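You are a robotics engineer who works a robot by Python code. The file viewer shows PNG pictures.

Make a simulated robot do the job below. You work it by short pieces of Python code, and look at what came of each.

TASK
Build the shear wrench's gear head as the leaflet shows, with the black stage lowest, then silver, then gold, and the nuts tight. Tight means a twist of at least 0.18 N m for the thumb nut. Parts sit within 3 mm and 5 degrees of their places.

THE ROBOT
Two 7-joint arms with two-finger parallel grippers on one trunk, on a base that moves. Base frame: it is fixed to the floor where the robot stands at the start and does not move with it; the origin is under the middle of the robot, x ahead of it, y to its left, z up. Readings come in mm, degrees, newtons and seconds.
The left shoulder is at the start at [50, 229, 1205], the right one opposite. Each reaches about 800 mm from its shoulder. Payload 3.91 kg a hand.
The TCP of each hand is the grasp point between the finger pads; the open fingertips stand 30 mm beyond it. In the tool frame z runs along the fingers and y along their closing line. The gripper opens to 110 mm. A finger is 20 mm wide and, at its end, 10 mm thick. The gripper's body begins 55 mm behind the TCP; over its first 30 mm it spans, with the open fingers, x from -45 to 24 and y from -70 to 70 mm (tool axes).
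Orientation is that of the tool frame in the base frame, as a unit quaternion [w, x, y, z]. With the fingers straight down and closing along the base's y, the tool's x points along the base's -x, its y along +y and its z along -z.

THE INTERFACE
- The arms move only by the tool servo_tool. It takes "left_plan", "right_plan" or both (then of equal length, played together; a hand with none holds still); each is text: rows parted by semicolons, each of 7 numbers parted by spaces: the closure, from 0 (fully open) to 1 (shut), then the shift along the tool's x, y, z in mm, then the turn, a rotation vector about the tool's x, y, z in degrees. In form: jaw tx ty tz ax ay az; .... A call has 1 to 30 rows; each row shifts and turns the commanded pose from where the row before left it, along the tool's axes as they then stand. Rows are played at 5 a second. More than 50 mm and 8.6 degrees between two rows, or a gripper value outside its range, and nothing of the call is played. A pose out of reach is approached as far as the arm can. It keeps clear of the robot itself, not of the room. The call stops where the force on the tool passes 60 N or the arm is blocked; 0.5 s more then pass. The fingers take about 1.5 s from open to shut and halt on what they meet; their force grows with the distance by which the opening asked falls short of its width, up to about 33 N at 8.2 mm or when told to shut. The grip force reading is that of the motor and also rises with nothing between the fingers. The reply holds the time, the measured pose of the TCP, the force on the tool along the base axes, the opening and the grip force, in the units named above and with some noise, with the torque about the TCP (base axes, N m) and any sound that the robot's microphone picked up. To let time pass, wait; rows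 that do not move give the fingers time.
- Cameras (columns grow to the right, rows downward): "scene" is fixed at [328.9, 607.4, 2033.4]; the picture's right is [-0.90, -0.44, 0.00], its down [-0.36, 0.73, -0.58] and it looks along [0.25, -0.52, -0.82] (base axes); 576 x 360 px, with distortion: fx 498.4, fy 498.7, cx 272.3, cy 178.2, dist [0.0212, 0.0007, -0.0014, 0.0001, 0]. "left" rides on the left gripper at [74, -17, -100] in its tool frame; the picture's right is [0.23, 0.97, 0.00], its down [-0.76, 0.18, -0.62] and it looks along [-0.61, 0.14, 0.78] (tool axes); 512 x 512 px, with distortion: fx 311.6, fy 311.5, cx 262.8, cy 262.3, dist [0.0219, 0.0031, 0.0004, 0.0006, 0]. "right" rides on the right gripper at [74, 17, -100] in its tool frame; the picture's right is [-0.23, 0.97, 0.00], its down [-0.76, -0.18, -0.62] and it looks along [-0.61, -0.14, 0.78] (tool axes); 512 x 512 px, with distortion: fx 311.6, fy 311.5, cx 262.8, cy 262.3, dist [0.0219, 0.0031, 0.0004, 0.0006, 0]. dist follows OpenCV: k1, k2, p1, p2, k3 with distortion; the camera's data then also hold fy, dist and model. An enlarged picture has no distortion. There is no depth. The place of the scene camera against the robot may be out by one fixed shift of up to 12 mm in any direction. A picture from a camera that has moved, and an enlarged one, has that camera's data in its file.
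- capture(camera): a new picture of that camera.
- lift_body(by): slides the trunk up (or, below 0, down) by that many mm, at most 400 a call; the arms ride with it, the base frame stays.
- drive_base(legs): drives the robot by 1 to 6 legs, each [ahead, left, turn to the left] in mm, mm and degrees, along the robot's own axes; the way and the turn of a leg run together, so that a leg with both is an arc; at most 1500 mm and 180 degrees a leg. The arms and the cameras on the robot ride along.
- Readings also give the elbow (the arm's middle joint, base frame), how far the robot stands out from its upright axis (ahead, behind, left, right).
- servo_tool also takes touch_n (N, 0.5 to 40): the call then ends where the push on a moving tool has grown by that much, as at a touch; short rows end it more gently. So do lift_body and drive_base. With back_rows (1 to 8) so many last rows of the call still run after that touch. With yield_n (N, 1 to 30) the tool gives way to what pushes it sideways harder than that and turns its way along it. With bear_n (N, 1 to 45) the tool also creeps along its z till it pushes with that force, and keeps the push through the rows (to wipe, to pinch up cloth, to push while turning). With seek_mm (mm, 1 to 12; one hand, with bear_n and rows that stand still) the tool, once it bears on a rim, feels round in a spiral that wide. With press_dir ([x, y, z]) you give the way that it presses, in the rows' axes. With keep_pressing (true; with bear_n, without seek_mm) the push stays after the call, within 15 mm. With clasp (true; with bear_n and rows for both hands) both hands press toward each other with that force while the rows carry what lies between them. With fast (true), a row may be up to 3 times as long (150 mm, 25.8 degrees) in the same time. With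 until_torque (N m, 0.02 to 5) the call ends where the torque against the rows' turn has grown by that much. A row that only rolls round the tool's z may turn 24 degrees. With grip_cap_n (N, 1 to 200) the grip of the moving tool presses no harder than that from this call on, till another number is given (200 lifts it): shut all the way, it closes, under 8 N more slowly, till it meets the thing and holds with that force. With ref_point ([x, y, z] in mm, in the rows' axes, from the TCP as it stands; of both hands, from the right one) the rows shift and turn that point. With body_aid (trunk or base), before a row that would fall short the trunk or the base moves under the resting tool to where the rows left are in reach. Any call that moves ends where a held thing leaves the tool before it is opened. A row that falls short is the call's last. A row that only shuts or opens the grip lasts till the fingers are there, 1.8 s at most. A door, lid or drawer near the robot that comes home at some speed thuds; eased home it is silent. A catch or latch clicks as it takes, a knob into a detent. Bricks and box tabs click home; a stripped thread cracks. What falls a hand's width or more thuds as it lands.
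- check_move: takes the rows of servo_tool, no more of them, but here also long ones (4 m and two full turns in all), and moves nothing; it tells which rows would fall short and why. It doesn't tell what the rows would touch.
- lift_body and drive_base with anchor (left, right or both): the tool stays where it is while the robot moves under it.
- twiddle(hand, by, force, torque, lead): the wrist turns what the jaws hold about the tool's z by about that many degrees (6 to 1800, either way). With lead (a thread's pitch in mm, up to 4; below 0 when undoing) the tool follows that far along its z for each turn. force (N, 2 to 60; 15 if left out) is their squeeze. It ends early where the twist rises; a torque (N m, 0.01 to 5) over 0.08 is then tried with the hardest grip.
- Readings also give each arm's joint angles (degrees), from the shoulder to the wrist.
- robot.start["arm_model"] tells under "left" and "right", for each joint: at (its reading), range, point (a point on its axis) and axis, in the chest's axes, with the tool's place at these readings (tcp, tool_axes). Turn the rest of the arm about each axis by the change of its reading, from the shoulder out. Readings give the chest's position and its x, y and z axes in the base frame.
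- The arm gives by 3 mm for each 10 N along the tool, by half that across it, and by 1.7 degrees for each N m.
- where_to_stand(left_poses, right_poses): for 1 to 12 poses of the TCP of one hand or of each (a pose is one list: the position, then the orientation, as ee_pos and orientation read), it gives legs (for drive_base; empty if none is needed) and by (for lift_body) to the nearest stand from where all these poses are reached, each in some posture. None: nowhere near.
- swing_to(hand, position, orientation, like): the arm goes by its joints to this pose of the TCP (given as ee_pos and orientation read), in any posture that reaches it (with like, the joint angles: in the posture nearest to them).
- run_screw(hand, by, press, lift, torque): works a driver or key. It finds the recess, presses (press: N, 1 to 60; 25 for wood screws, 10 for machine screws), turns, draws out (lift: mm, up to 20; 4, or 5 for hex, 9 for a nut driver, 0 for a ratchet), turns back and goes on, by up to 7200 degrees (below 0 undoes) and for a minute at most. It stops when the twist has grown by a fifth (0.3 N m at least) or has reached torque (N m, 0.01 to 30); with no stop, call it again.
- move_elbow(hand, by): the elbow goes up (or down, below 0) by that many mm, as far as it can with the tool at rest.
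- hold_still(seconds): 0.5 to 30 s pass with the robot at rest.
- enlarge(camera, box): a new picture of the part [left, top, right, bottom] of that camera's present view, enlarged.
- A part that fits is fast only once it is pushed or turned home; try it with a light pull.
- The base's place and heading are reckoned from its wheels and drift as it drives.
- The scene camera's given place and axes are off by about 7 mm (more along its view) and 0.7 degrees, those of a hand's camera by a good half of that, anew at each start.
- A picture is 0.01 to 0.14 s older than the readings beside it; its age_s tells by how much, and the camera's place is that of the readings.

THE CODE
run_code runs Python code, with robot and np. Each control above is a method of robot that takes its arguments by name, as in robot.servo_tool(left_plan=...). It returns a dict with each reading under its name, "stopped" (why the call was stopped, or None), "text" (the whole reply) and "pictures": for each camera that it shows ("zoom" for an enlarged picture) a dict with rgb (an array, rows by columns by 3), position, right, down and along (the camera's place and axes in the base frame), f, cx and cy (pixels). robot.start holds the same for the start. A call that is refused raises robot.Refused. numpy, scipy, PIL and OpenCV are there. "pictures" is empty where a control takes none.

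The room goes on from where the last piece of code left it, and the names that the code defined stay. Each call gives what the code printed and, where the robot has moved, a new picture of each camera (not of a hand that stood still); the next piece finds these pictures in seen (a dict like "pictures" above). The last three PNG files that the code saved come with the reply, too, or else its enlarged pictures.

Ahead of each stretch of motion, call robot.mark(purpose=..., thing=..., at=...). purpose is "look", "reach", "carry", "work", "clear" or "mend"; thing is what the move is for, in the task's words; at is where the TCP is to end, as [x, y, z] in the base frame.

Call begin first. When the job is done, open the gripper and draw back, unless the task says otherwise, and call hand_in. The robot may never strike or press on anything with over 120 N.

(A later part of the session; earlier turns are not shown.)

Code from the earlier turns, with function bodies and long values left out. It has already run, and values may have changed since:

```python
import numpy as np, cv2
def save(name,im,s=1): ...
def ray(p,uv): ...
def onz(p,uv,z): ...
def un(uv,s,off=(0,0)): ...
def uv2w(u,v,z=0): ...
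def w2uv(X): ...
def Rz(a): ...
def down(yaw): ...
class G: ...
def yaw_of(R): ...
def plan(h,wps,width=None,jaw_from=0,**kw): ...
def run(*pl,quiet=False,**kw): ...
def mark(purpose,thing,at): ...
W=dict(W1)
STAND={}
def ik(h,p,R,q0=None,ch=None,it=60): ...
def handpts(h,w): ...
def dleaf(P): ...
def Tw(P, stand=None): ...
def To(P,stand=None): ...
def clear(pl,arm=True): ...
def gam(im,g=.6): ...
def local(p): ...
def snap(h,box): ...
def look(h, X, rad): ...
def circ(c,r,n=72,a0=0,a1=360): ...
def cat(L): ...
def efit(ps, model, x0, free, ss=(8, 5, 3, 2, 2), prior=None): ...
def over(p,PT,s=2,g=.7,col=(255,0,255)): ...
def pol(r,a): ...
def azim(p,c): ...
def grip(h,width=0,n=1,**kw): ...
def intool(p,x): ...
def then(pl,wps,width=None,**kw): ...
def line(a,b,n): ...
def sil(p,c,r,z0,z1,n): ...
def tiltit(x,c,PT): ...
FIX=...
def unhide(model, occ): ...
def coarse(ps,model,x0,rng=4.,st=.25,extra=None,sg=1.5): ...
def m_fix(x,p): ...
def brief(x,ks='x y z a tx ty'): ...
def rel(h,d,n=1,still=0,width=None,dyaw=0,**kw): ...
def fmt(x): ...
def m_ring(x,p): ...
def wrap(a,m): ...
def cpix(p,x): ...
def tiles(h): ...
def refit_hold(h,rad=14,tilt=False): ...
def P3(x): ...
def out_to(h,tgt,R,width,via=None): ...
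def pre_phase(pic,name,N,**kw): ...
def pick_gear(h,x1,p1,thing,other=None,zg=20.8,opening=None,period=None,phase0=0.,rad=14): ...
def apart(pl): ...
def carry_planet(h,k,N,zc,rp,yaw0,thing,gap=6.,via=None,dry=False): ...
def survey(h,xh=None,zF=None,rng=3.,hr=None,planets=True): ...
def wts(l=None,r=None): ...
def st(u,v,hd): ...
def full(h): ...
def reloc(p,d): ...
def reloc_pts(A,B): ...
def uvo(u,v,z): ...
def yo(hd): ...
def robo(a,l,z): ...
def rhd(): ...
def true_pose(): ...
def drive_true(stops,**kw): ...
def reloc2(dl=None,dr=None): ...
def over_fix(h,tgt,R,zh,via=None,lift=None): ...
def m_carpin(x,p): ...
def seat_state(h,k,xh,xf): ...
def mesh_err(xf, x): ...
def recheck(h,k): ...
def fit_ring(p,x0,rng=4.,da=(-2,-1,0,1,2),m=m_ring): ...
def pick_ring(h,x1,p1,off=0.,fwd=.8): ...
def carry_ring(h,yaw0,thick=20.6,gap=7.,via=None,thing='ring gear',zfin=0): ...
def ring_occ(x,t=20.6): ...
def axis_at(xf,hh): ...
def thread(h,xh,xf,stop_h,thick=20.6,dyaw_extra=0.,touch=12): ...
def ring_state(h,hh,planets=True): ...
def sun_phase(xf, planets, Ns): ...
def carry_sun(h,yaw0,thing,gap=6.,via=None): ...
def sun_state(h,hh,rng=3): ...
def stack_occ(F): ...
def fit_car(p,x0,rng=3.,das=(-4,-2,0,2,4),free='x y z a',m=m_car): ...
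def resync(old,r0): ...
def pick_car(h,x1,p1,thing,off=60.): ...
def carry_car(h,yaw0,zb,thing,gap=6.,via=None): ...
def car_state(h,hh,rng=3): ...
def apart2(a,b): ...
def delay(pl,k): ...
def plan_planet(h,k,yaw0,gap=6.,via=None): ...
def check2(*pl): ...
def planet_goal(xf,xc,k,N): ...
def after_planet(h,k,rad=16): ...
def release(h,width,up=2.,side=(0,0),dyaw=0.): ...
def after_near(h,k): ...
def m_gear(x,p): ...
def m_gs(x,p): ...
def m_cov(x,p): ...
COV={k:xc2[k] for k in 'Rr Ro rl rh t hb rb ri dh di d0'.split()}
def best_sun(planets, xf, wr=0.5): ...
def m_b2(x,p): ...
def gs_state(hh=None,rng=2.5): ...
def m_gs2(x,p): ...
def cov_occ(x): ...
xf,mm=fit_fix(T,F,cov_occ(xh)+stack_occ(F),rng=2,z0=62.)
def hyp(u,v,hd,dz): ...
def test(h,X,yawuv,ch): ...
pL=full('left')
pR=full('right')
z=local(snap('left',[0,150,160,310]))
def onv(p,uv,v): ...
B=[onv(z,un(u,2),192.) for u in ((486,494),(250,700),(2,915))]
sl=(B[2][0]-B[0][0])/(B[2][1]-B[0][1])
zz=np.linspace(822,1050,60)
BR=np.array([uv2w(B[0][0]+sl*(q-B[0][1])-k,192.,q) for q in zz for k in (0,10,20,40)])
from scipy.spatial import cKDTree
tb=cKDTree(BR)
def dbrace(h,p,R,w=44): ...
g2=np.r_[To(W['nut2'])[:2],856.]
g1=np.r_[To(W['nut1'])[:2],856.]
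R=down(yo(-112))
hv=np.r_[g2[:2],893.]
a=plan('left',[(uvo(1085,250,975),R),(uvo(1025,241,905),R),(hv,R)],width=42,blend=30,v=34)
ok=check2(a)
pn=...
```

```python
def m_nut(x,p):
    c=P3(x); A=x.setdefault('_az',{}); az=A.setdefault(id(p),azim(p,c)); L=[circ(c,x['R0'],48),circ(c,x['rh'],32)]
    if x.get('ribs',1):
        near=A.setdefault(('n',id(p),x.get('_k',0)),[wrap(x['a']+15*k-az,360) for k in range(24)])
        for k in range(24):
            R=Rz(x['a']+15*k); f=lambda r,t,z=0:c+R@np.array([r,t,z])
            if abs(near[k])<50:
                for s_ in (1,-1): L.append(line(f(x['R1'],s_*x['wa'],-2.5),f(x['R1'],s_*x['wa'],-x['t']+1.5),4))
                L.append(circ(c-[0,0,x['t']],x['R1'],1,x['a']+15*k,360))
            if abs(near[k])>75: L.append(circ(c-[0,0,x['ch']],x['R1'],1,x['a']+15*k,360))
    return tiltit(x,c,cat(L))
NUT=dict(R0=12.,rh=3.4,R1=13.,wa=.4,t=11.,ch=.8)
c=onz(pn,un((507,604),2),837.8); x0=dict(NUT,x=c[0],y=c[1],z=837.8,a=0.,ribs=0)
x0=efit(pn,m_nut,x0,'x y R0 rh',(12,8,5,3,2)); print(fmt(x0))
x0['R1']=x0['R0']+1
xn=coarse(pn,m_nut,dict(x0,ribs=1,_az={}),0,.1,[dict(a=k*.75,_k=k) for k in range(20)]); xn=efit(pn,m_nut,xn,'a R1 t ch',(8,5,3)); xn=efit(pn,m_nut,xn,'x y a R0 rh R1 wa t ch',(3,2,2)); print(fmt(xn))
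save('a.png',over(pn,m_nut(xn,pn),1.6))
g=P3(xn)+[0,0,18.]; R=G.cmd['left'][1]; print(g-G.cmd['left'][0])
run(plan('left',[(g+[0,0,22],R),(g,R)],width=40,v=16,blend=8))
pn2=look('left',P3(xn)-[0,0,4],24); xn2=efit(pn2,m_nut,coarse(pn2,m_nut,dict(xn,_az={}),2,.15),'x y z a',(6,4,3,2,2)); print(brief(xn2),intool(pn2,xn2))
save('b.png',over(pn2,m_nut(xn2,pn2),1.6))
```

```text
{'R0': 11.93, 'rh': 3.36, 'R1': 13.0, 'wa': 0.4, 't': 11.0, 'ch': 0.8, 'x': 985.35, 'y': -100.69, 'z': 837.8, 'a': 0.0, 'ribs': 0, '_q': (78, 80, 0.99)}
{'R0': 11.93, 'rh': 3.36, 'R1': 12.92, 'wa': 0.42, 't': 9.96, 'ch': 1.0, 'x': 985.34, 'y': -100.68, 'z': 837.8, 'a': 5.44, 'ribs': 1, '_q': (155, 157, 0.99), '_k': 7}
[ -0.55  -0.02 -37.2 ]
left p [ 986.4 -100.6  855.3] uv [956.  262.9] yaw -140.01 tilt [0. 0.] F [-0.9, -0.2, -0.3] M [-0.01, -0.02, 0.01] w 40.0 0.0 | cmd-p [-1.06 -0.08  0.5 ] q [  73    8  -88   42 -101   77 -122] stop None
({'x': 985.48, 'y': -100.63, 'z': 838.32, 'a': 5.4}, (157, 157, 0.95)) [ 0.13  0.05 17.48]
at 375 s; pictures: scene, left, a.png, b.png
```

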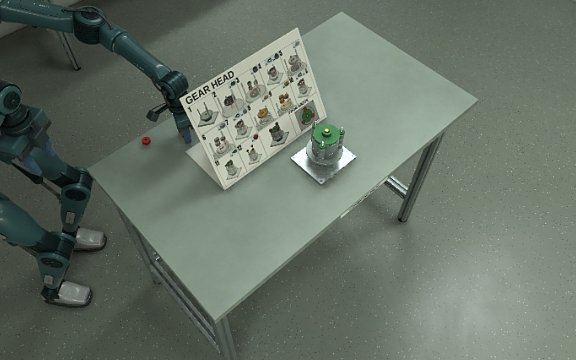

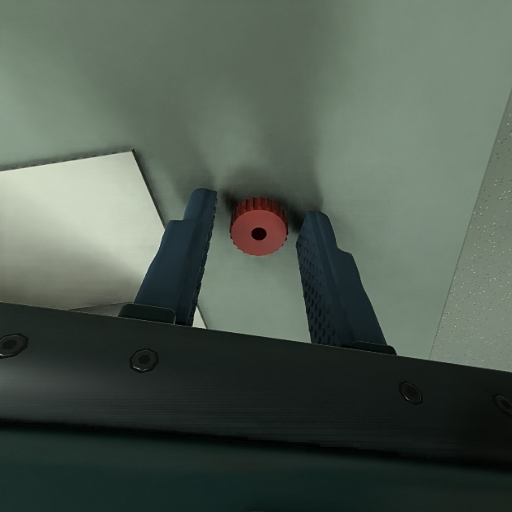

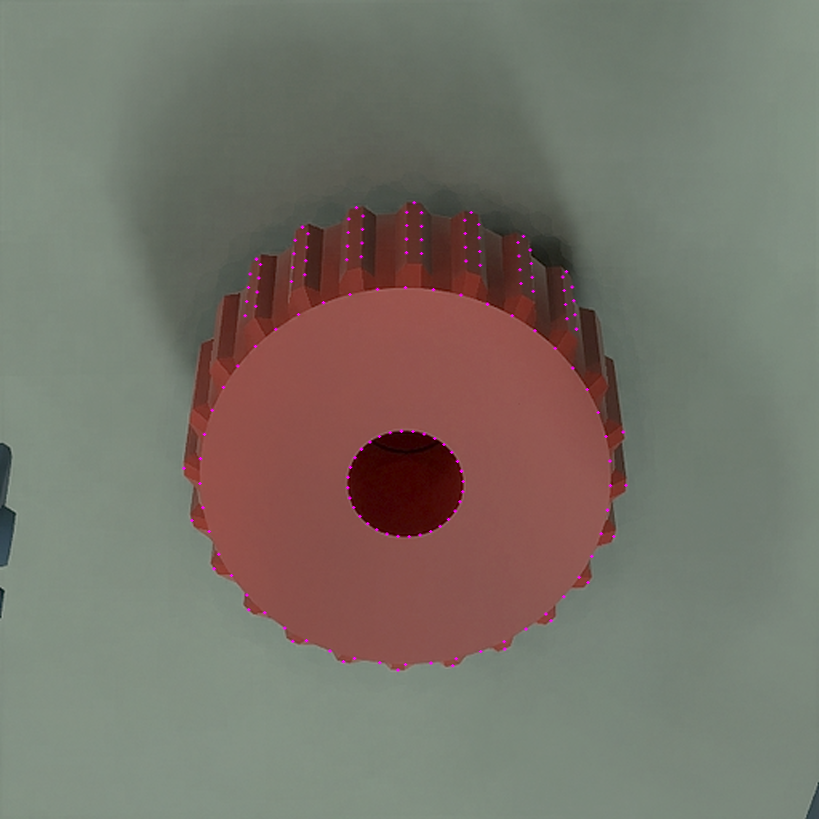

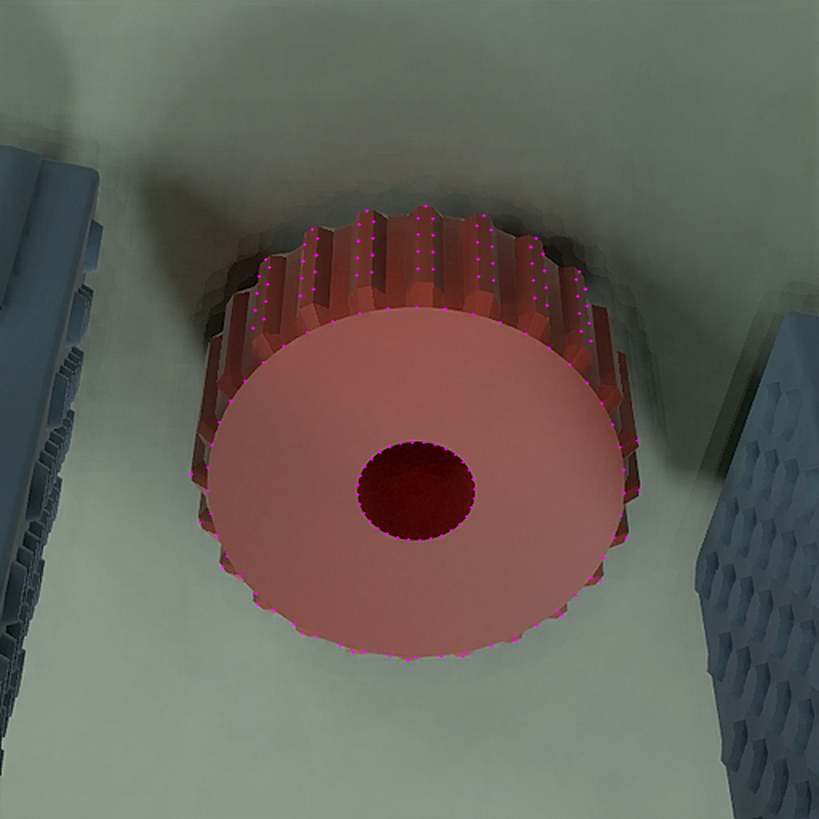

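```python
NUT={k:xn[k]*1.005 for k in NUT}; print(fmt(NUT))
def fit_nut(p,x0,rng=2.,phase=True,free='x y z a',m=None):
    m=m or m_nut; x=dict(NUT,x=x0['x'],y=x0['y'],z=x0['z'],a=x0.get('a',0.),ribs=0)
    x=coarse(p,m_nut,x,rng,.2); x=efit(p,m_nut,x,'x y z' if 'z' in free else 'x y',(8,5,3,2))
    x=coarse(p,m_nut,dict(x,ribs=1,_az={}),0,.1,[dict(a=x['a']+k*.75,_k=k) for k in (range(-10,10) if phase else (0,))]); return efit(p,m_nut,x,free,(4,3,2,2))
def hold_nut(h,x0):
    p=look(h,P3(x0)-[0,0,4],22); x=fit_nut(p,x0); G.hold[h]=dict(x=x,t=intool(p,x),a=x['a']-yaw_of(p['Rt']),m=m_nut); print(h,'in hand',brief(x),G.hold[h]['t'].round(2)); return p,x
grip('left'); pn3,xn3=hold_nut('left',xn2); print('tilt',brief(efit(pn3,m_nut,dict(xn3,tx=0.,ty=0.),'x y z a tx ty',(3,2,2))))
p0,R=G.cmd['left']; trv=robo(370,250,1145)
a=plan('left',[(p0+[0,0,35],R),(uvo(1030,241,912),R),(uvo(1095,245,980),R),(trv,down(rhd()+15))],blend=25,v=34)
Rr_=down(yo(-140)); hv=np.r_[g1[:2],893.]
b=delay(plan('right',[(uvo(1060,400,985),Rr_),(hv+[0,0,35],Rr_),(hv,Rr_)],width=42,blend=30,v=34),6)
clear(a); clear(b); print('brace',min(dbrace('left',p,R_) for p,R_ in a['poses'])); apart2(a,b); ok=check2(a,b); print(len(a['poses']),len(b['poses']))
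save('a.png',over(pn3,m_nut(xn3,pn3),1.6))
```

```text
{'R0': 11.99, 'rh': 3.38, 'R1': 12.98, 'wa': 0.42, 't': 10.01, 'ch': 1.01}
left p [ 986.4 -100.7  855.3] uv [956.1 262.8] yaw -140.01 tilt [ 0.04 -0.11] F [-0.16, -0.11, 0.27] M [0.0, 0.05, -0.01] w 24.3 32.9 | cmd-p [-1.06  0.02  0.5 ] q [  73    8  -88   42 -101   77 -122] stop None
left in hand ({'x': 985.24, 'y': -100.76, 'z': 837.69, 'a': 5.22}, (144, 157, 0.96)) [-0.14 -0.   18.11]
tilt ({'x': 985.26, 'y': -100.76, 'z': 837.72, 'a': 5.11, 'tx': 0.22, 'ty': 0.17}, (145, 157, 0.95))
left clear: hand-leaflet 21 arm-leaflet 36 hand-base 299 ik err 0.2 q [  97.   61.  -72.  119.  -75.  109. -103.]
right clear: hand-leaflet 106 arm-leaflet 112 hand-base 434 ik err 0.2 q [  76.   -2.  -93.   66. -102.   82. -106.]
brace 32.01219542604219
hands apart 81
20 rows: every row is in reach
14 20
at 376 s; pictures: scene, left, a.png
```

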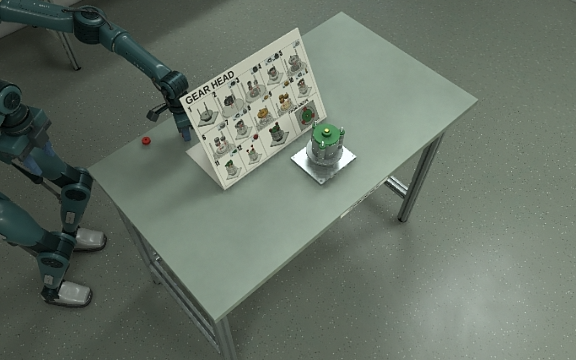

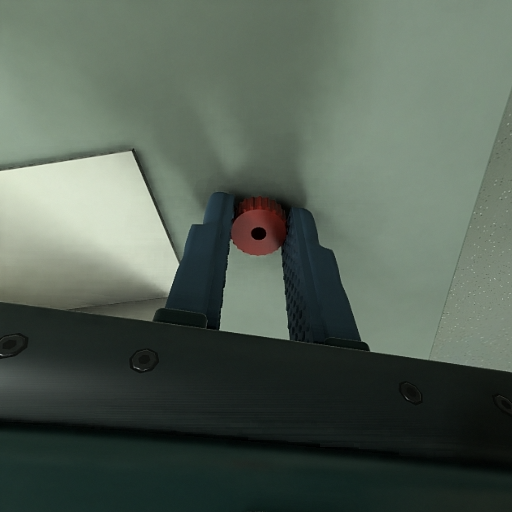

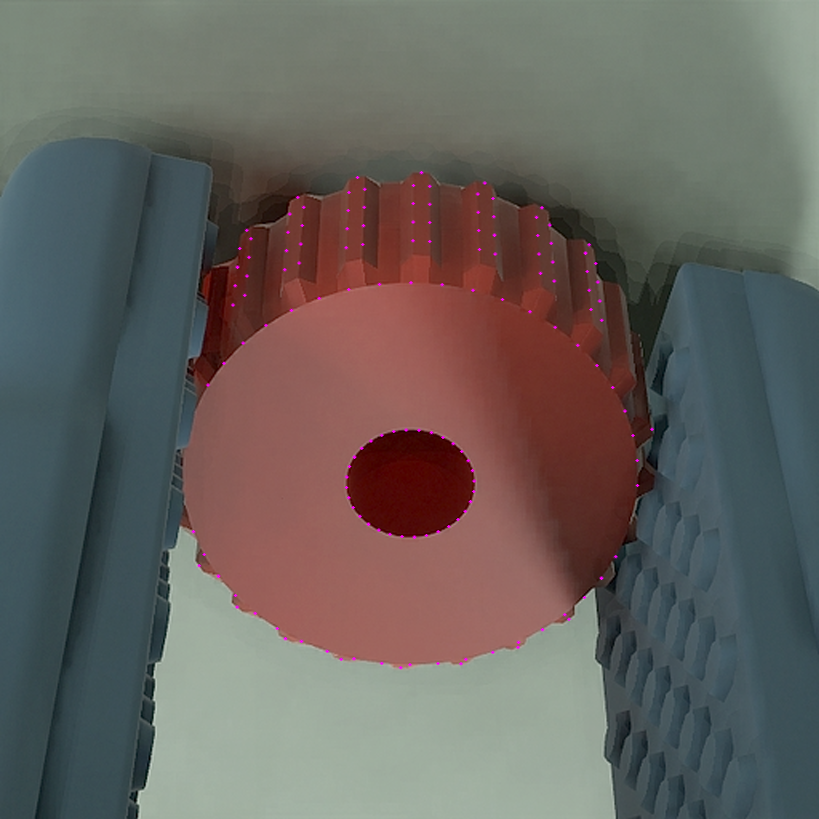

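```python
mark('reach','thumb nut',g1); run(a,b)
pm=look('right',np.r_[g1[:2],834.],26); xm=fit_nut(pm,dict(x=g1[0],y=g1[1],z=837.),5.); print(brief(xm))
save('a.png',over(pm,m_nut(xm,pm),1.6))
ph,xh=refit_hold('left',22,True)
```

```text
left p [1246.5 -179.2 1144.3] uv [1226.9  283.7] yaw -147.70 tilt [-0.08 -0.14] F [0.6, 1.0, -0.5] M [0.05, 0.01, 0.05] w 24.3 33.2 | cmd-p [1.89 0.79 0.7 ] q [  98   61  -73  119  -75  108 -104] stop None
right p [1090.5  -36.9  894.7] uv [1030.   359.9] yaw -168.07 tilt [-0.1  -0.13] F [0.9, -0.1, -0.3] M [0.0, -0.01, -0.02] w 42.8 0.0 | cmd-p [ 0.53  0.26 -1.7 ] q [  77   -1  -95   66 -100   81 -105] stop None
({'x': 1089.9, 'y': -37.87, 'z': 835.55, 'a': -2.77}, (153, 157, 0.94))
held ({'x': 1248.3, 'y': -178.51, 'z': 1126.99, 'a': -2.57}, (141, 157, 0.95)) moved in hand [ 0.04 -0.01 -0.1 ] -0.06
  tilt ({'x': 1248.28, 'y': -178.53, 'z': 1126.94, 'a': -2.62, 'tx': -0.03, 'ty': 0.19}, (142, 157, 0.95))
at 381 s; pictures: scene, right, left, a.png
```

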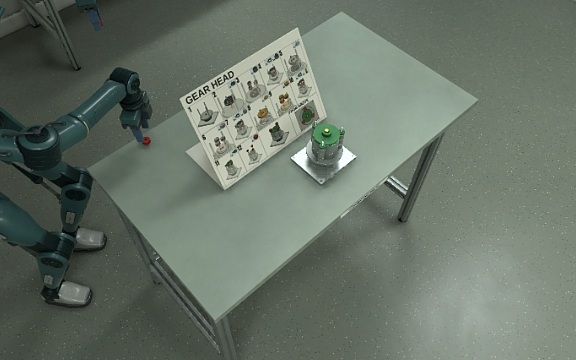

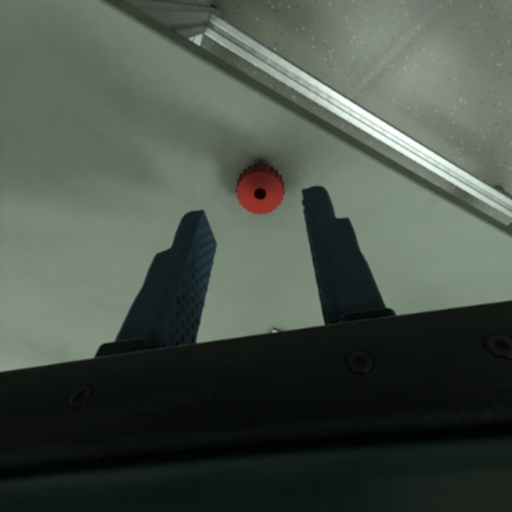

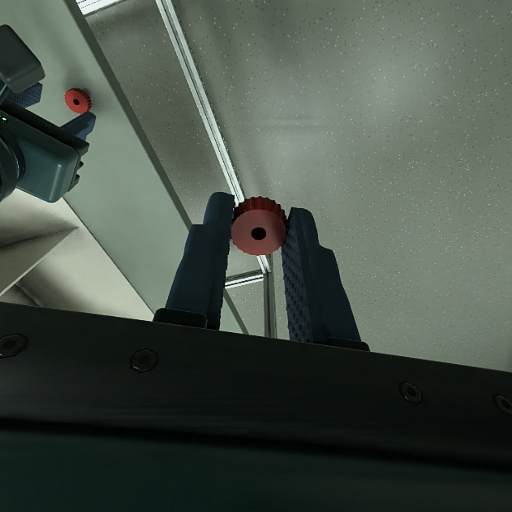

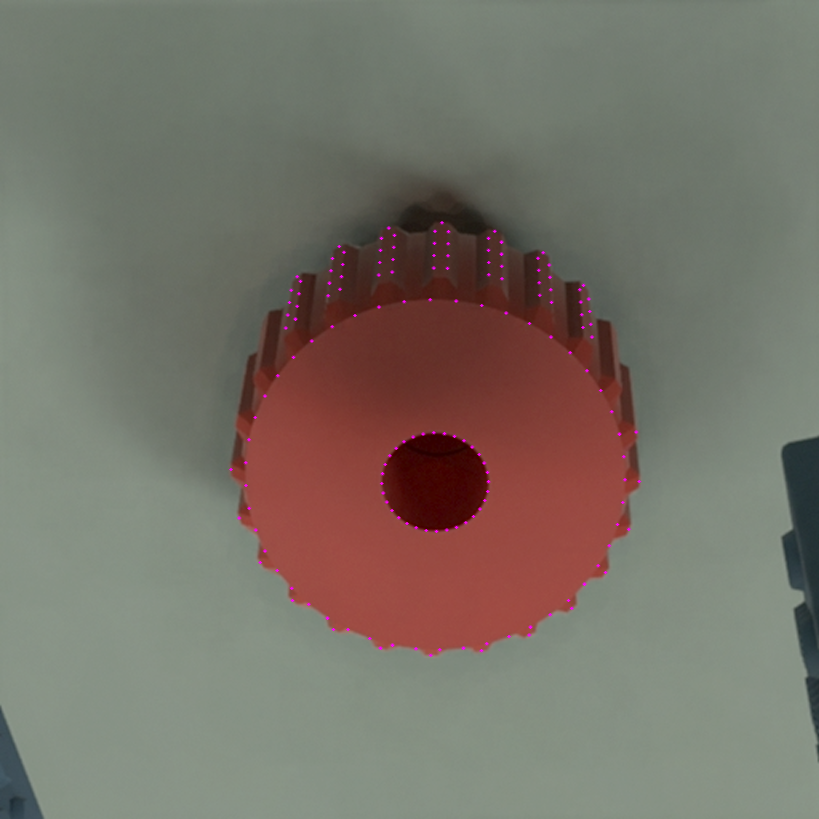

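```python
g=P3(xm)+[0,0,18.]; R=G.cmd['right'][1]
run(plan('right',[(g+[0,0,22],R),(g,R)],width=40,v=16,blend=8))
pm2=look('right',P3(xm)-[0,0,4],22); xm2=fit_nut(pm2,xm); t=intool(pm2,xm2); print(brief(xm2),t)
if np.hypot(t[0],t[1])<1.0:
    grip('right'); pm3,xm3=hold_nut('right',xm2); print('tilt',brief(efit(pm3,m_nut,dict(xm3,tx=0.,ty=0.),'x y z a tx ty',(3,2,2)))); save('a.png',over(pm3,m_nut(xm3,pm3),1.6))
```

```text
right p [1089.5  -37.8  855.3] uv [1029.4  358.7] yaw -168.07 tilt [-0.1  -0.13] F [1.0, 0.4, -0.2] M [-0.01, 0.01, -0.01] w 40.4 0.1 | cmd-p [ 0.4  -0.07 -1.75] q [  74   -3  -97   62 -102   77 -107] stop None
({'x': 1090.36, 'y': -37.69, 'z': 836.09, 'a': -2.72}, (153, 157, 0.97)) [ 0.47 -0.1  17.47]
right p [1089.5  -37.8  855.2] uv [1029.4  358.7] yaw -168.07 tilt [-0.1  -0.13] F [0.46, 0.02, -0.14] M [0.01, -0.01, 0.02] w 24.7 33.1 | cmd-p [ 0.4  -0.07 -1.65] q [  74   -3  -97   62 -102   77 -107] stop None
right in hand ({'x': 1090.45, 'y': -37.74, 'z': 836.38, 'a': -2.89}, (143, 157, 0.96)) [ 0.55 -0.03 17.17]
tilt ({'x': 1090.48, 'y': -37.74, 'z': 836.45, 'a': -2.87, 'tx': -0.07, 'ty': -0.18}, (143, 157, 0.96))
at 383 s; pictures: scene, right, a.png
```

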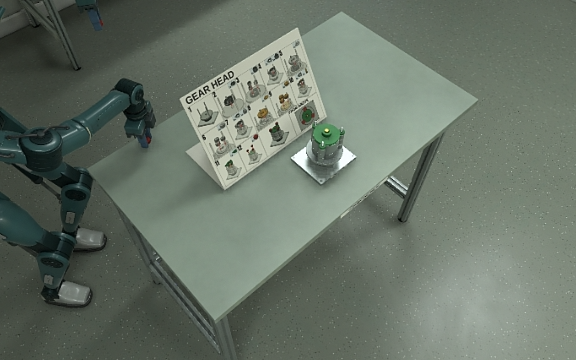

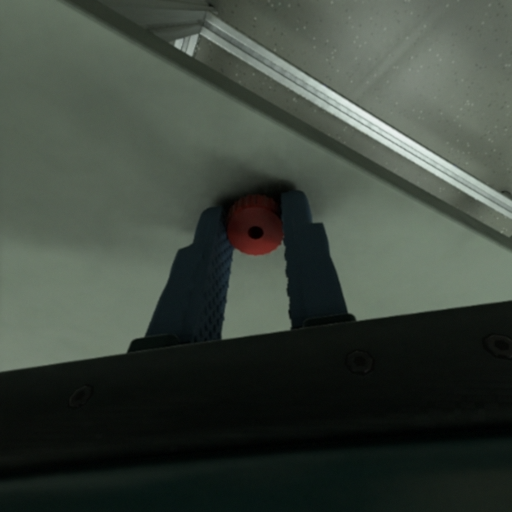

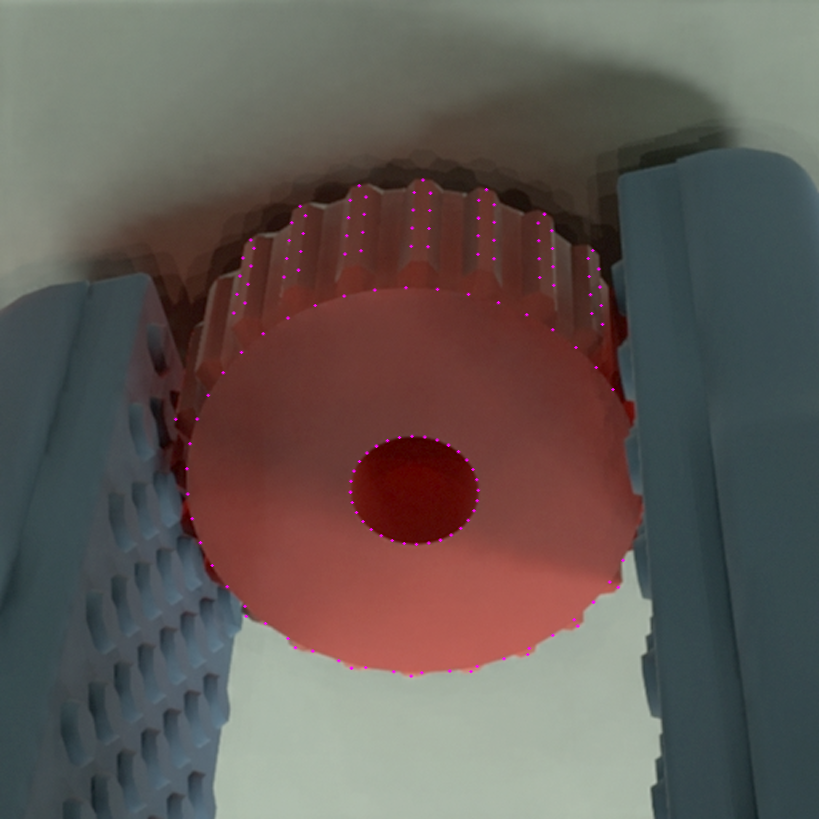

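```python
p0,R=G.cmd['right']; trv=robo(360,-230,1145)
b=plan('right',[(p0+[0,0,60],R),(trv,down(rhd()-15))],blend=30,v=34); clear(b); apart(b); ok=check2(b)
mark('carry','thumb nut',To(W['tip R'])+[0,0,20])
if ok:
    run(b); r=drive_true([st(1045,885,-90),st(560,885,-90),st(165,480,0),st(275,-15,0)])
```

```text
right clear: hand-leaflet 105 arm-leaflet 111 hand-base 432 ik err 0.3 q [101.  58. -76. 121. -73. 106. -99.]
hands apart 93
15 rows: every row is in reach
right p [1114.9  281.9 1145.3] uv [937.5 666. ] yaw -177.48 tilt [-0.23 -0.01] F [0.0, 0.2, 0.0] M [-0.01, -0.01, -0.03] w 24.7 33.0 | cmd-p [-0.51  0.72 -0.3 ] q [101  59 -76 122 -72 106 -99] stop None
[[-20.5, -361.9, 44.63], [-0.0, -485.0, 0.0], [7.9, -628.3, 90.0], [110.0, -495.0, 0.0]]
odometry [241.6, -5.1, -24.6] guess [ 23.29 -85.75   3.4 ] took 17.9 None [417.0, 295.0, 556.0, 549.0]
at 404 s; pictures: scene, right, left
```

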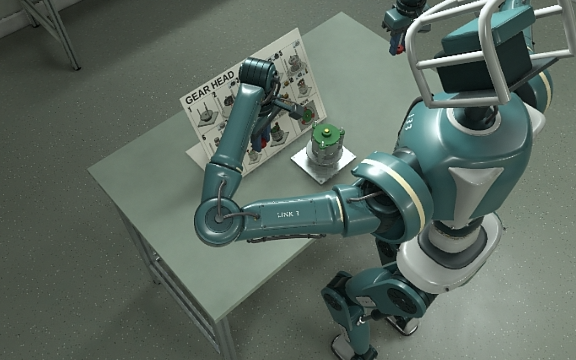

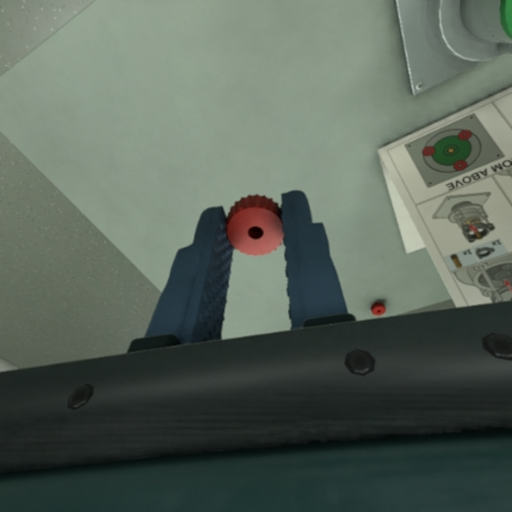

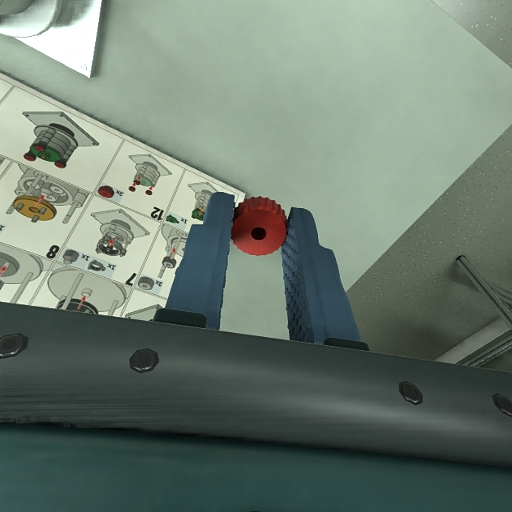

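```python
z=snap('left',[60,40,120,100]); save('a.png',gam(z['rgb'],1.3))
reloc2({'bolt fL':(87,68.5)},{'bolt fR':(418,86),'nut3':(378.3,309.5)})
for h in ('left','right'): ph,xh=refit_hold(h,22,True)
print(To(W['tip L']),To(W['tip R']),To(W['tip F']),G.F['a'])
```

```text
stand [ 38.41 -95.73   4.4 ] res [[1.4, 1.8], [0.5, -3.8], [-1.8, 2.0]]
robot truly at [291.58 -26.58] 1.003571609532706
held ({'x': 679.52, 'y': 73.18, 'z': 1125.92, 'a': 135.23}, (143, 157, 0.96)) moved in hand [-0.07  0.01  0.07] -0.2
  tilt ({'x': 679.48, 'y': 73.18, 'z': 1126.0, 'a': 135.16, 'tx': -0.17, 'ty': 0.29}, (142, 157, 0.97))
held ({'x': 467.99, 'y': -358.62, 'z': 1127.56, 'a': 125.49}, (141, 157, 0.94)) moved in hand [ 0.06  0.02 -0.13] -0.17
  tilt ({'x': 468.03, 'y': -358.71, 'z': 1127.4, 'a': 125.57, 'tx': -0.07, 'ty': -0.34}, (142, 157, 0.93))
[ 580.36 -112.51  955.79] [ 547.04 -181.15  955.79] [ 622.94 -175.53  955.79] -25.853571609532707
at 404 s; pictures: a.png
```

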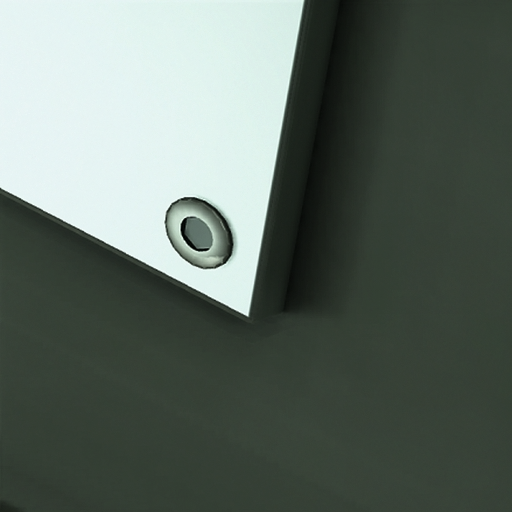

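```python
reloc2({'bolt fL':(82.9,66.9)},{'bolt fR':(418,86),'nut3':(378.3,309.5)})
def carry_nut(h,tip,yaw,gap=10.,via=None,go=True,v=34):
    H=G.hold[h]; R=down(yaw); tcp=np.r_[tip[:2],tip[2]+gap+16]-R@H['t']
    pl=then(plan(h,(via or [])+[(tcp+[0,0,28],R)],blend=30,v=v,w=8),[(tcp,R)],v=14,ease=False); clear(pl); apart(pl)
    if not go: return pl
    if check2(pl): mark('carry','thumb nut',tcp-[0,0,gap]); run(pl)
def rods_state(h,xh=None,rng=3.,zF=None):
    F=dict(G.Fh[h]); F['z']=zF or F['z']; occ=[] if xh is None else [(xh['x'],xh['y'],13.5,xh['z']-11,xh['z']),(xh['x'],xh['y'],7.5,xh['z']-16,xh['z']-11)]
    occ+=[(*(P3(F)+pol(44,F['a']+120*k))[:2],13.5,F['z']+74,F['z']+86) for k in G.nuts]
    T=tiles(h); mmf=unhide(m_fix,occ+stack_occ(F)+[(F['x'],F['y'],58.5,F['z']-5,F['z']-1.5)])
    mcv=unhide(m_cov,occ+[(F['x'],F['y'],6.5,F['z']+81,F['z']+85),(F['x'],F['y'],13.,F['z']+70,F['z']+81)]+[(*(P3(F)+pol(44,F['a']+120*k))[:2],3.6,F['z']+70,F['z']+85) for k in range(3)])
    pc=look(h,P3(F)+[0,0,70],62)
    xc=dict(COV,x=F['x'],y=F['y'],z=F['z']+68.75,a=F['a']); xc=coarse(pc,mcv,xc,rng,.25,[dict(a=F['a']+d) for d in (-1,0,1)]); xc=efit(pc,mcv,xc,'x y z a',(8,6,4,3,2,2))
    xf=dict(FIX,x=xc['x'],y=xc['y'],z=xc['z']-68.75,a=xc['a'],tx=0.,ty=0.,z0=70.,tips=1)
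    def mf(x,p):
        return mmf(x,p)
    xf=efit(T,mf,xf,'x y z a',(8,6,4)); xf=efit(T,mf,xf,'x y z a tx ty',(4,3,2,2),prior={'tx':(0,.1),'ty':(0,.1)})
    print('cover',brief(xc),'base',brief(xf),'cover off',(P3(xc)-axis_at(xf,68.75)).round(2))
    PT=[mcv(xc,pc),unhide(m_fix,occ+stack_occ(F))(xf,pc)]
    if xh is not None: PT.append(m_nut(xh,pc))
    save('a.png',over(pc,cat(PT),2)); G.Fh[h]=dict(xf); return xf,xc
def tip_of(xf,k): return axis_at(xf,85)+pol(44,xf['a']+120*k)
G.nuts=[]
carry_nut('right',To(W['tip R']),20.)
ph,xh=refit_hold('right',22); xf,xc=rods_state('right',xh,4.,870.); print('nut - tip',P3(xh)-tip_of(xf,2))
```

```text
stand [ 38.83 -94.04   4.21] res [[1.3, -0.7], [0.9, -2.1], [-2.2, 2.8]]
robot truly at [291.56 -23.36] 0.8099902994132293
right clear: hand-leaflet 159 arm-leaflet 241 hand-base 13 ik err 0.2 q [  85.   24.  -89.  115.  -94.   91. -134.]
hands apart 140
11 rows: every row is in reach
right p [ 546.4 -182.4  998.6] uv [575.4  27.5] yaw 19.92 tilt [ 0.13 -0.09] F [0.4, 0.2, -0.6] M [0.0, 0.01, 0.0] w 24.7 33.2 | cmd-p [ 0.37 -0.41  0.36] q [  86   24  -88  116  -94   92 -133] stop None
held ({'x': 546.2, 'y': -183.06, 'z': 981.89, 'a': 185.15}, (143, 157, 0.97)) moved in hand [ 0.04  0.02 -0.1 ] -0.03
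Traceback (most recent call last):
  File "code154", line 25, in <module>
    ph,xh=refit_hold('right',22); xf,xc=rods_state('right',xh,4.,870.); print('nut - tip',P3(xh)-tip_of(xf,2))
                                        ~~~~~~~~~~^^^^^^^^^^^^^^^^^^^^
  File "code154", line 13, in rods_state
    xc=dict(COV,x=F['x'],y=F['y'],z=F['z']+68.75,a=F['a']); xc=coarse(pc,mcv,xc,rng,.25,[dict(a=F['a']+d) for d in (-1,0,1)]); xc=efit(pc,mcv,xc,'x y z a',(8,6,4,3,2,2))
                                                               ~~~~~~^^^^^^^^^^^^^^^^^^^^^^^^^^^^^^^^^^^^^^^^^^^^^^^^^^^^^^^^
  File "code33", line 8, in coarse
    P,T=model(x,p); uv=proj(p,P); m=fingermask(p,P)&(uv>-30).all(1)&(uv<540).all(1); P,T=P[m],T[m]
        ~~~~~^^^^^
  File "code32", line 34, in m
    k=cache[id(p)]; return P[k],T[k]
                           ~^^^
IndexError: boolean index did not match indexed array along axis 0; size of axis is 326 but size of corresponding boolean axis is 325
at 407 s; pictures: scene, right, 935_zoom.png, 936_zoom.png, 937_zoom.png
```

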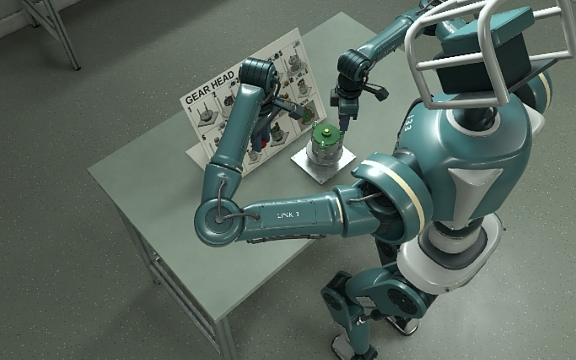

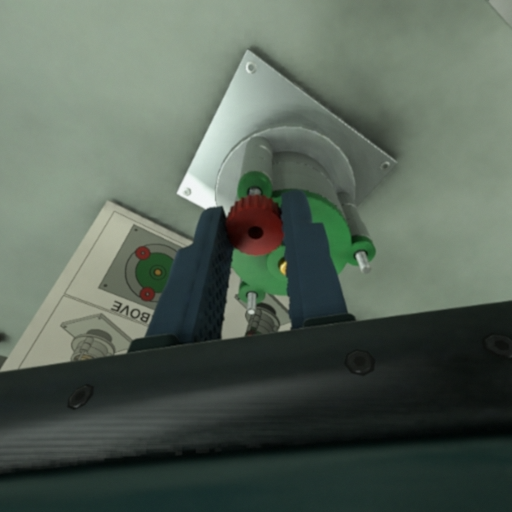

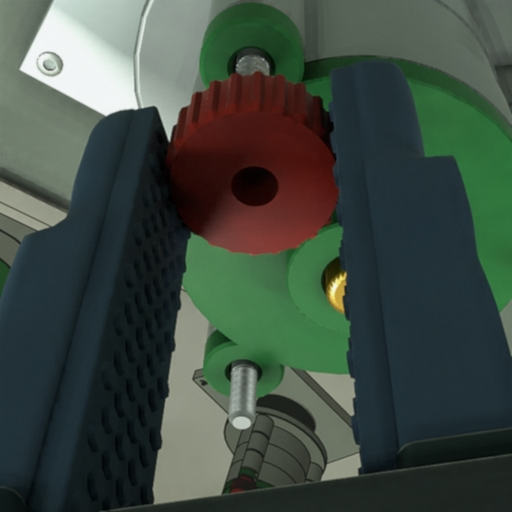

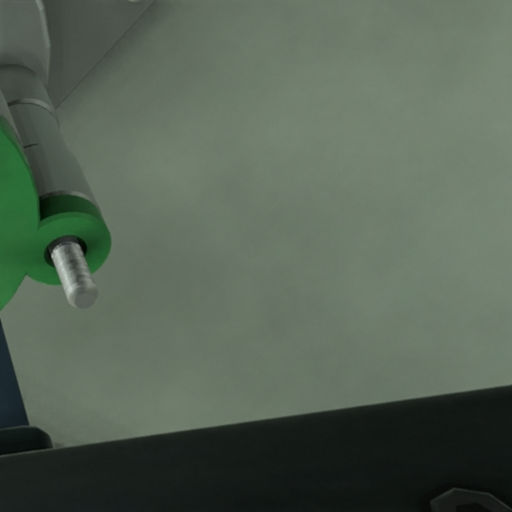

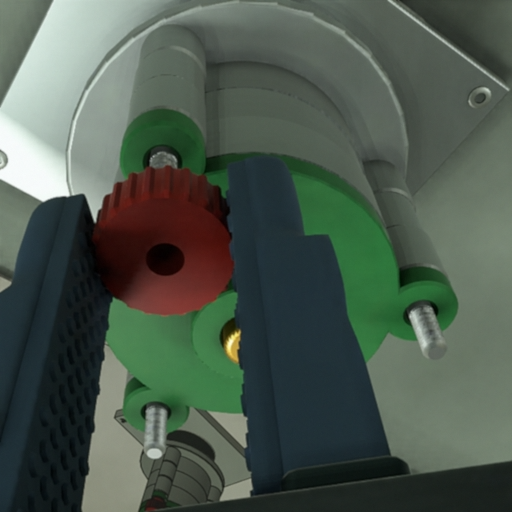

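```python
def m_fix2(x,p):
    c=P3(x); L=[]
    for k in range(3): L+=sil(p,c+pol(44,x['a']+120*k),2.98,70.5,83,12)
    return cat([m_fix(x,p),tiltit(x,c,cat(L))])
def rods_state(h,xh=None,rng=3.,zF=None):
    F={k:G.Fh[h][k] for k in 'xyza'}; F['z']=zF or F['z']; occ=[] if xh is None else [(xh['x'],xh['y'],13.5,xh['z']-11,xh['z']),(xh['x'],xh['y'],7.5,xh['z']-16,xh['z']-11)]
    nocc=lambda F:[(*(P3(F)+pol(44,F['a']+120*k))[:2],13.5,F['z']+74,F['z']+86) for k in G.nuts]
    mk=lambda F:unhide(m_cov,occ+nocc(F)+[(F['x'],F['y'],6.5,F['z']+81,F['z']+85),(F['x'],F['y'],13.,F['z']+70,F['z']+81)]+[(*(P3(F)+pol(44,F['a']+120*k))[:2],3.6,F['z']+70,F['z']+85) for k in range(3)])
    pc=look(h,P3(F)+[0,0,70],62); mcv=mk(F)
    xc=dict(COV,x=F['x'],y=F['y'],z=F['z']+68.75,a=F['a'],_az={}); xc=coarse(pc,mcv,xc,rng,.25,[dict(a=F['a']+d) for d in (-1,0,1)]); xc=efit(pc,mcv,xc,'x y z a',(8,6,4))
    F=dict(x=xc['x'],y=xc['y'],z=xc['z']-68.75,a=xc['a']); mcv=mk(F); xc=efit(pc,mcv,xc,'x y z a',(3,2,2))
    oc=occ+nocc(F)+stack_occ(F)+[(F['x'],F['y'],58.5,F['z']-5,F['z']-1.5)]
    T=tiles(h); mmf=unhide(m_fix2,oc); xf=dict(FIX,**F,tx=0.,ty=0.,z0=70.,tips=1,_az={})
    xf=efit(T,mmf,xf,'x y z a',(8,6,4)); xf=efit(T,mmf,xf,'x y z a tx ty',(4,3,2,2),prior={'tx':(0,.1),'ty':(0,.1)})
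    print('cover',brief(xc),'base',brief(xf),'cover off',(P3(xc)-axis_at(xf,68.75)).round(2))
    PT=[mcv(xc,pc),unhide(m_fix2,oc)(xf,pc)]
    if xh is not None: PT.append(m_nut(xh,pc))
    save('a.png',over(pc,cat(PT),2)); G.Fh[h]={k:xf[k] for k in ('x','y','z','a','tx','ty')}; return xf,xc
xf,xc=rods_state('right',xh,4.,870.); print('nut - tip',P3(xh)-tip_of(xf,2), 'by cover',P3(xh)-(P3(xc)+pol(44,xc['a']+240)+[0,0,16.25]))
```

```text
cover ({'x': 585.27, 'y': -159.68, 'z': 937.92, 'a': -25.4}, (144, 245, 0.76)) base ({'x': 585.18, 'y': -159.23, 'z': 869.3, 'a': -25.41, 'tx': 0.14, 'ty': 0.06}, (166, 1008, 0.84)) cover off [ 0.02 -0.27 -0.13]
nut - tip [-2.83  1.36 27.59] by cover [-2.85  1.6  27.72]
at 407 s; pictures: a.png
```

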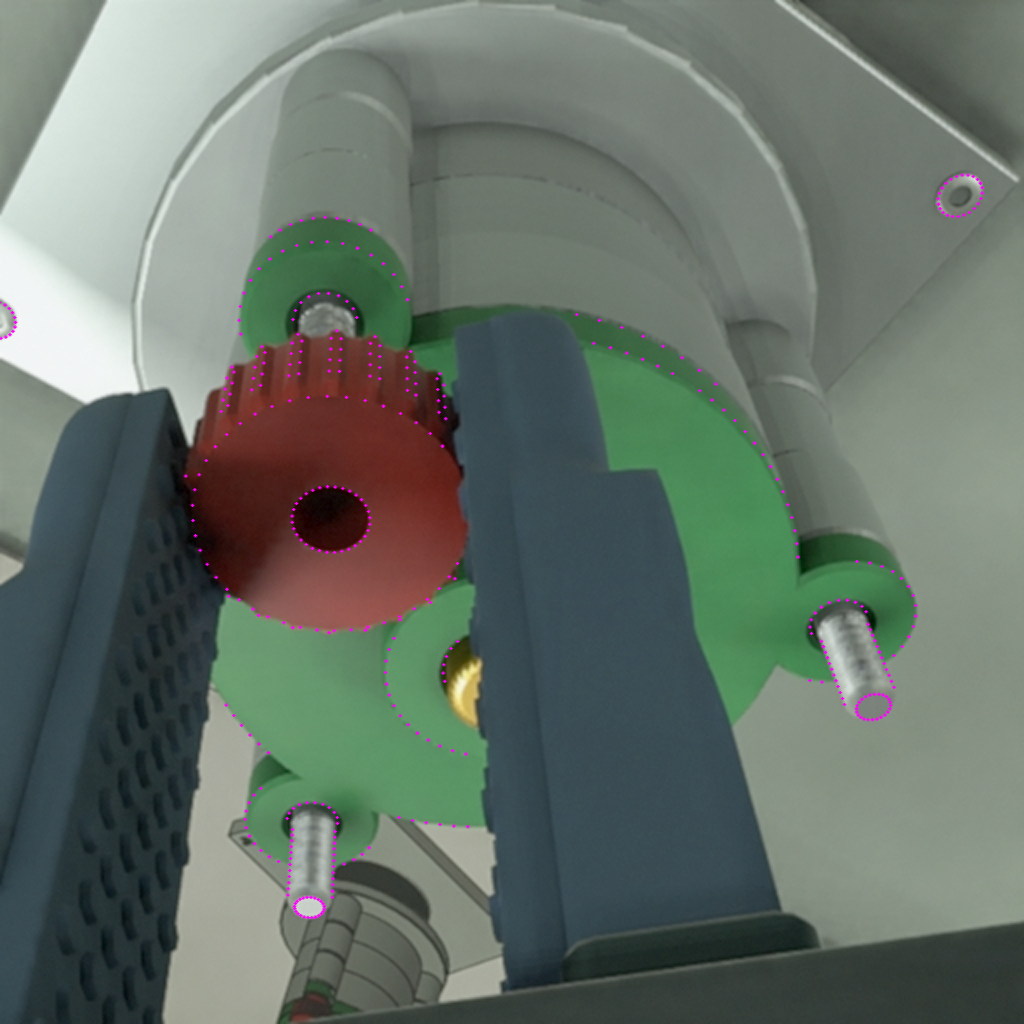

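```python
def nut_down(h,xh,tip,depth=9.,touch=4.):
    p0,R=G.cmd[h]; d=tip+[0,0,16]-P3(xh); gap=-d[2]; print('shift',d.round(2))
    ps=[(p0+[d[0]*.6,d[1]*.6,-gap*.25],R),(p0+[d[0],d[1],-gap*.55],R),(p0+d+[0,0,1.5],R)]
    pl=dict(h=h,poses=ps,jaws=[G.jaw[h]]*3); pl=then(pl,[(p0+d-[0,0,depth],R)],v=1.2,ease=False)
    pl['poses']+=[pl['poses'][-1]]*2; pl['jaws']+=[pl['jaws'][-1]]*2
    return run(pl,touch_n=touch)
def nut_state(h,k,rng=1.5,dz=None):
    ph,xh=refit_hold(h,22,True); xf,xc=rods_state(h,xh,rng,None if dz is None else xh['z']-dz); t=P3(xh)-tip_of(xf,k); print('nut - tip',t.round(2),'nut top over plate %.2f'%(t[2]+85)); return xh,xf
mark('carry','thumb nut',G.cmd['right'][0]+tip_of(xf,2)+[0,0,16]-P3(xh))
r=nut_down('right',xh,tip_of(xf,2))
xh,xf=nut_state('right',2,2.)
```

```text
shift [  2.83  -1.36 -11.59]
right p [ 548.5 -182.4  979.5] uv [577.3  28.3] yaw 19.92 tilt [ 0.13 -0.09] F [0.3, 0.24, 0.49] M [-0.04, -0.02, 0.0] w 24.7 33.1 | cmd-p [ 1.11 -1.77 -1.14] q [  84   24  -90  115  -96   90 -134] stop None
held ({'x': 549.02, 'y': -184.44, 'z': 961.33, 'a': 185.03}, (143, 157, 0.94)) moved in hand [ 0.07  0.02 -0.14] -0.07
  tilt ({'x': 549.01, 'y': -184.43, 'z': 961.36, 'a': 184.97, 'tx': -0.19, 'ty': 0.11}, (143, 157, 0.94))
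cover ({'x': 585.52, 'y': -159.79, 'z': 938.3, 'a': -25.44}, (131, 245, 0.81)) base ({'x': 585.56, 'y': -159.34, 'z': 869.61, 'a': -25.46, 'tx': 0.15, 'ty': -0.03}, (133, 1008, 0.79)) cover off [ 0.01 -0.27 -0.06]
nut - tip [-0.24  0.07  6.72] nut top over plate 91.72
at 410 s; pictures: scene, right, a.png
```

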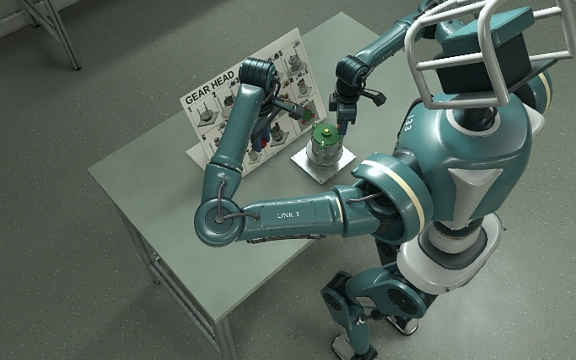

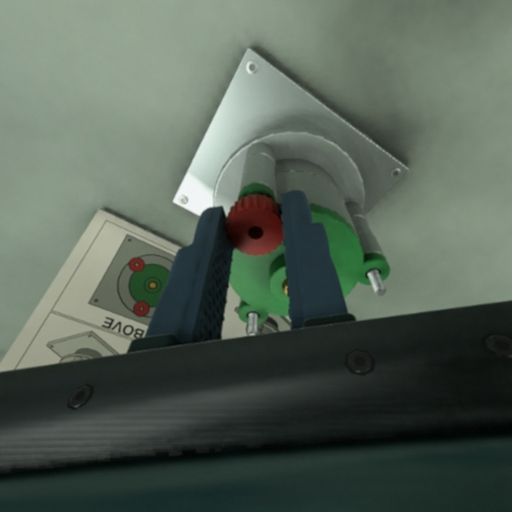

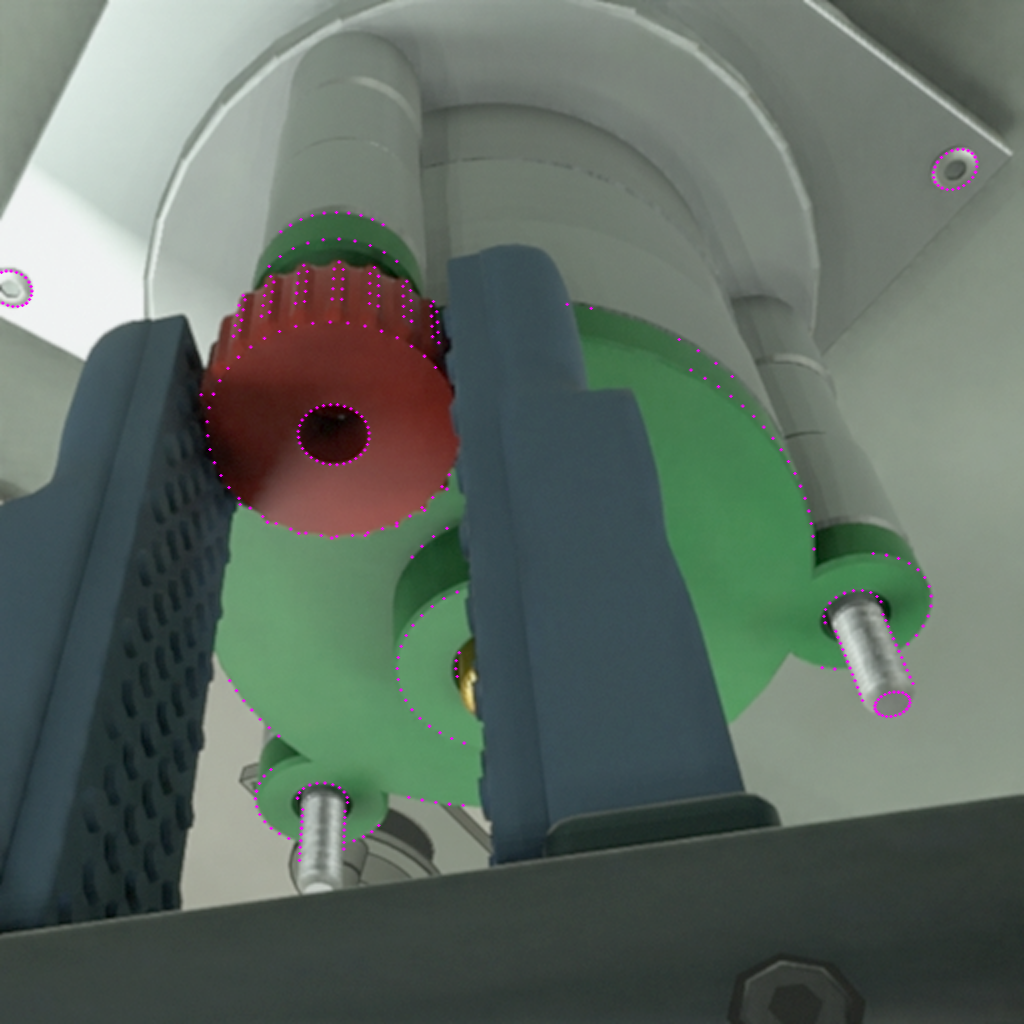

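```python
r=rel('right',[0.15,0,-7.],n=7,still=2,touch_n=4.)
xh,xf=nut_state('right',2,2.)
```

```text
right p [ 548.5 -182.4  976.8] uv [577.3  28.3] yaw 19.92 tilt [ 0.13 -0.09] F [0.1, 0.4, -0.6] M [0.05, -0.02, 0.01] w 24.7 32.7 | cmd-p [ 1.26 -1.77 -5.44] q [  84   24  -90  114  -96   90 -134] stop stopped in row 5 (right hand): the force on the tool changed by as much as was asked; the commanded pose now lies on the row's line, as far along as the tool got
held ({'x': 547.93, 'y': -182.64, 'z': 959.63, 'a': 184.92}, (142, 157, 0.95)) moved in hand [ 0.05  0.01 -0.  ] -0.22
  tilt ({'x': 547.91, 'y': -182.64, 'z': 959.66, 'a': 184.92, 'tx': 0.0, 'ty': 0.08}, (142, 157, 0.95))
cover ({'x': 584.16, 'y': -157.95, 'z': 937.72, 'a': -25.41}, (131, 244, 0.76)) base ({'x': 584.07, 'y': -157.49, 'z': 869.1, 'a': -25.43, 'tx': 0.18, 'ty': 0.02}, (129, 1008, 0.86)) cover off [ 0.07 -0.25 -0.13]
nut - tip [0.06 0.08 5.54] nut top over plate 90.54
at 411 s; pictures: scene, a.png
```

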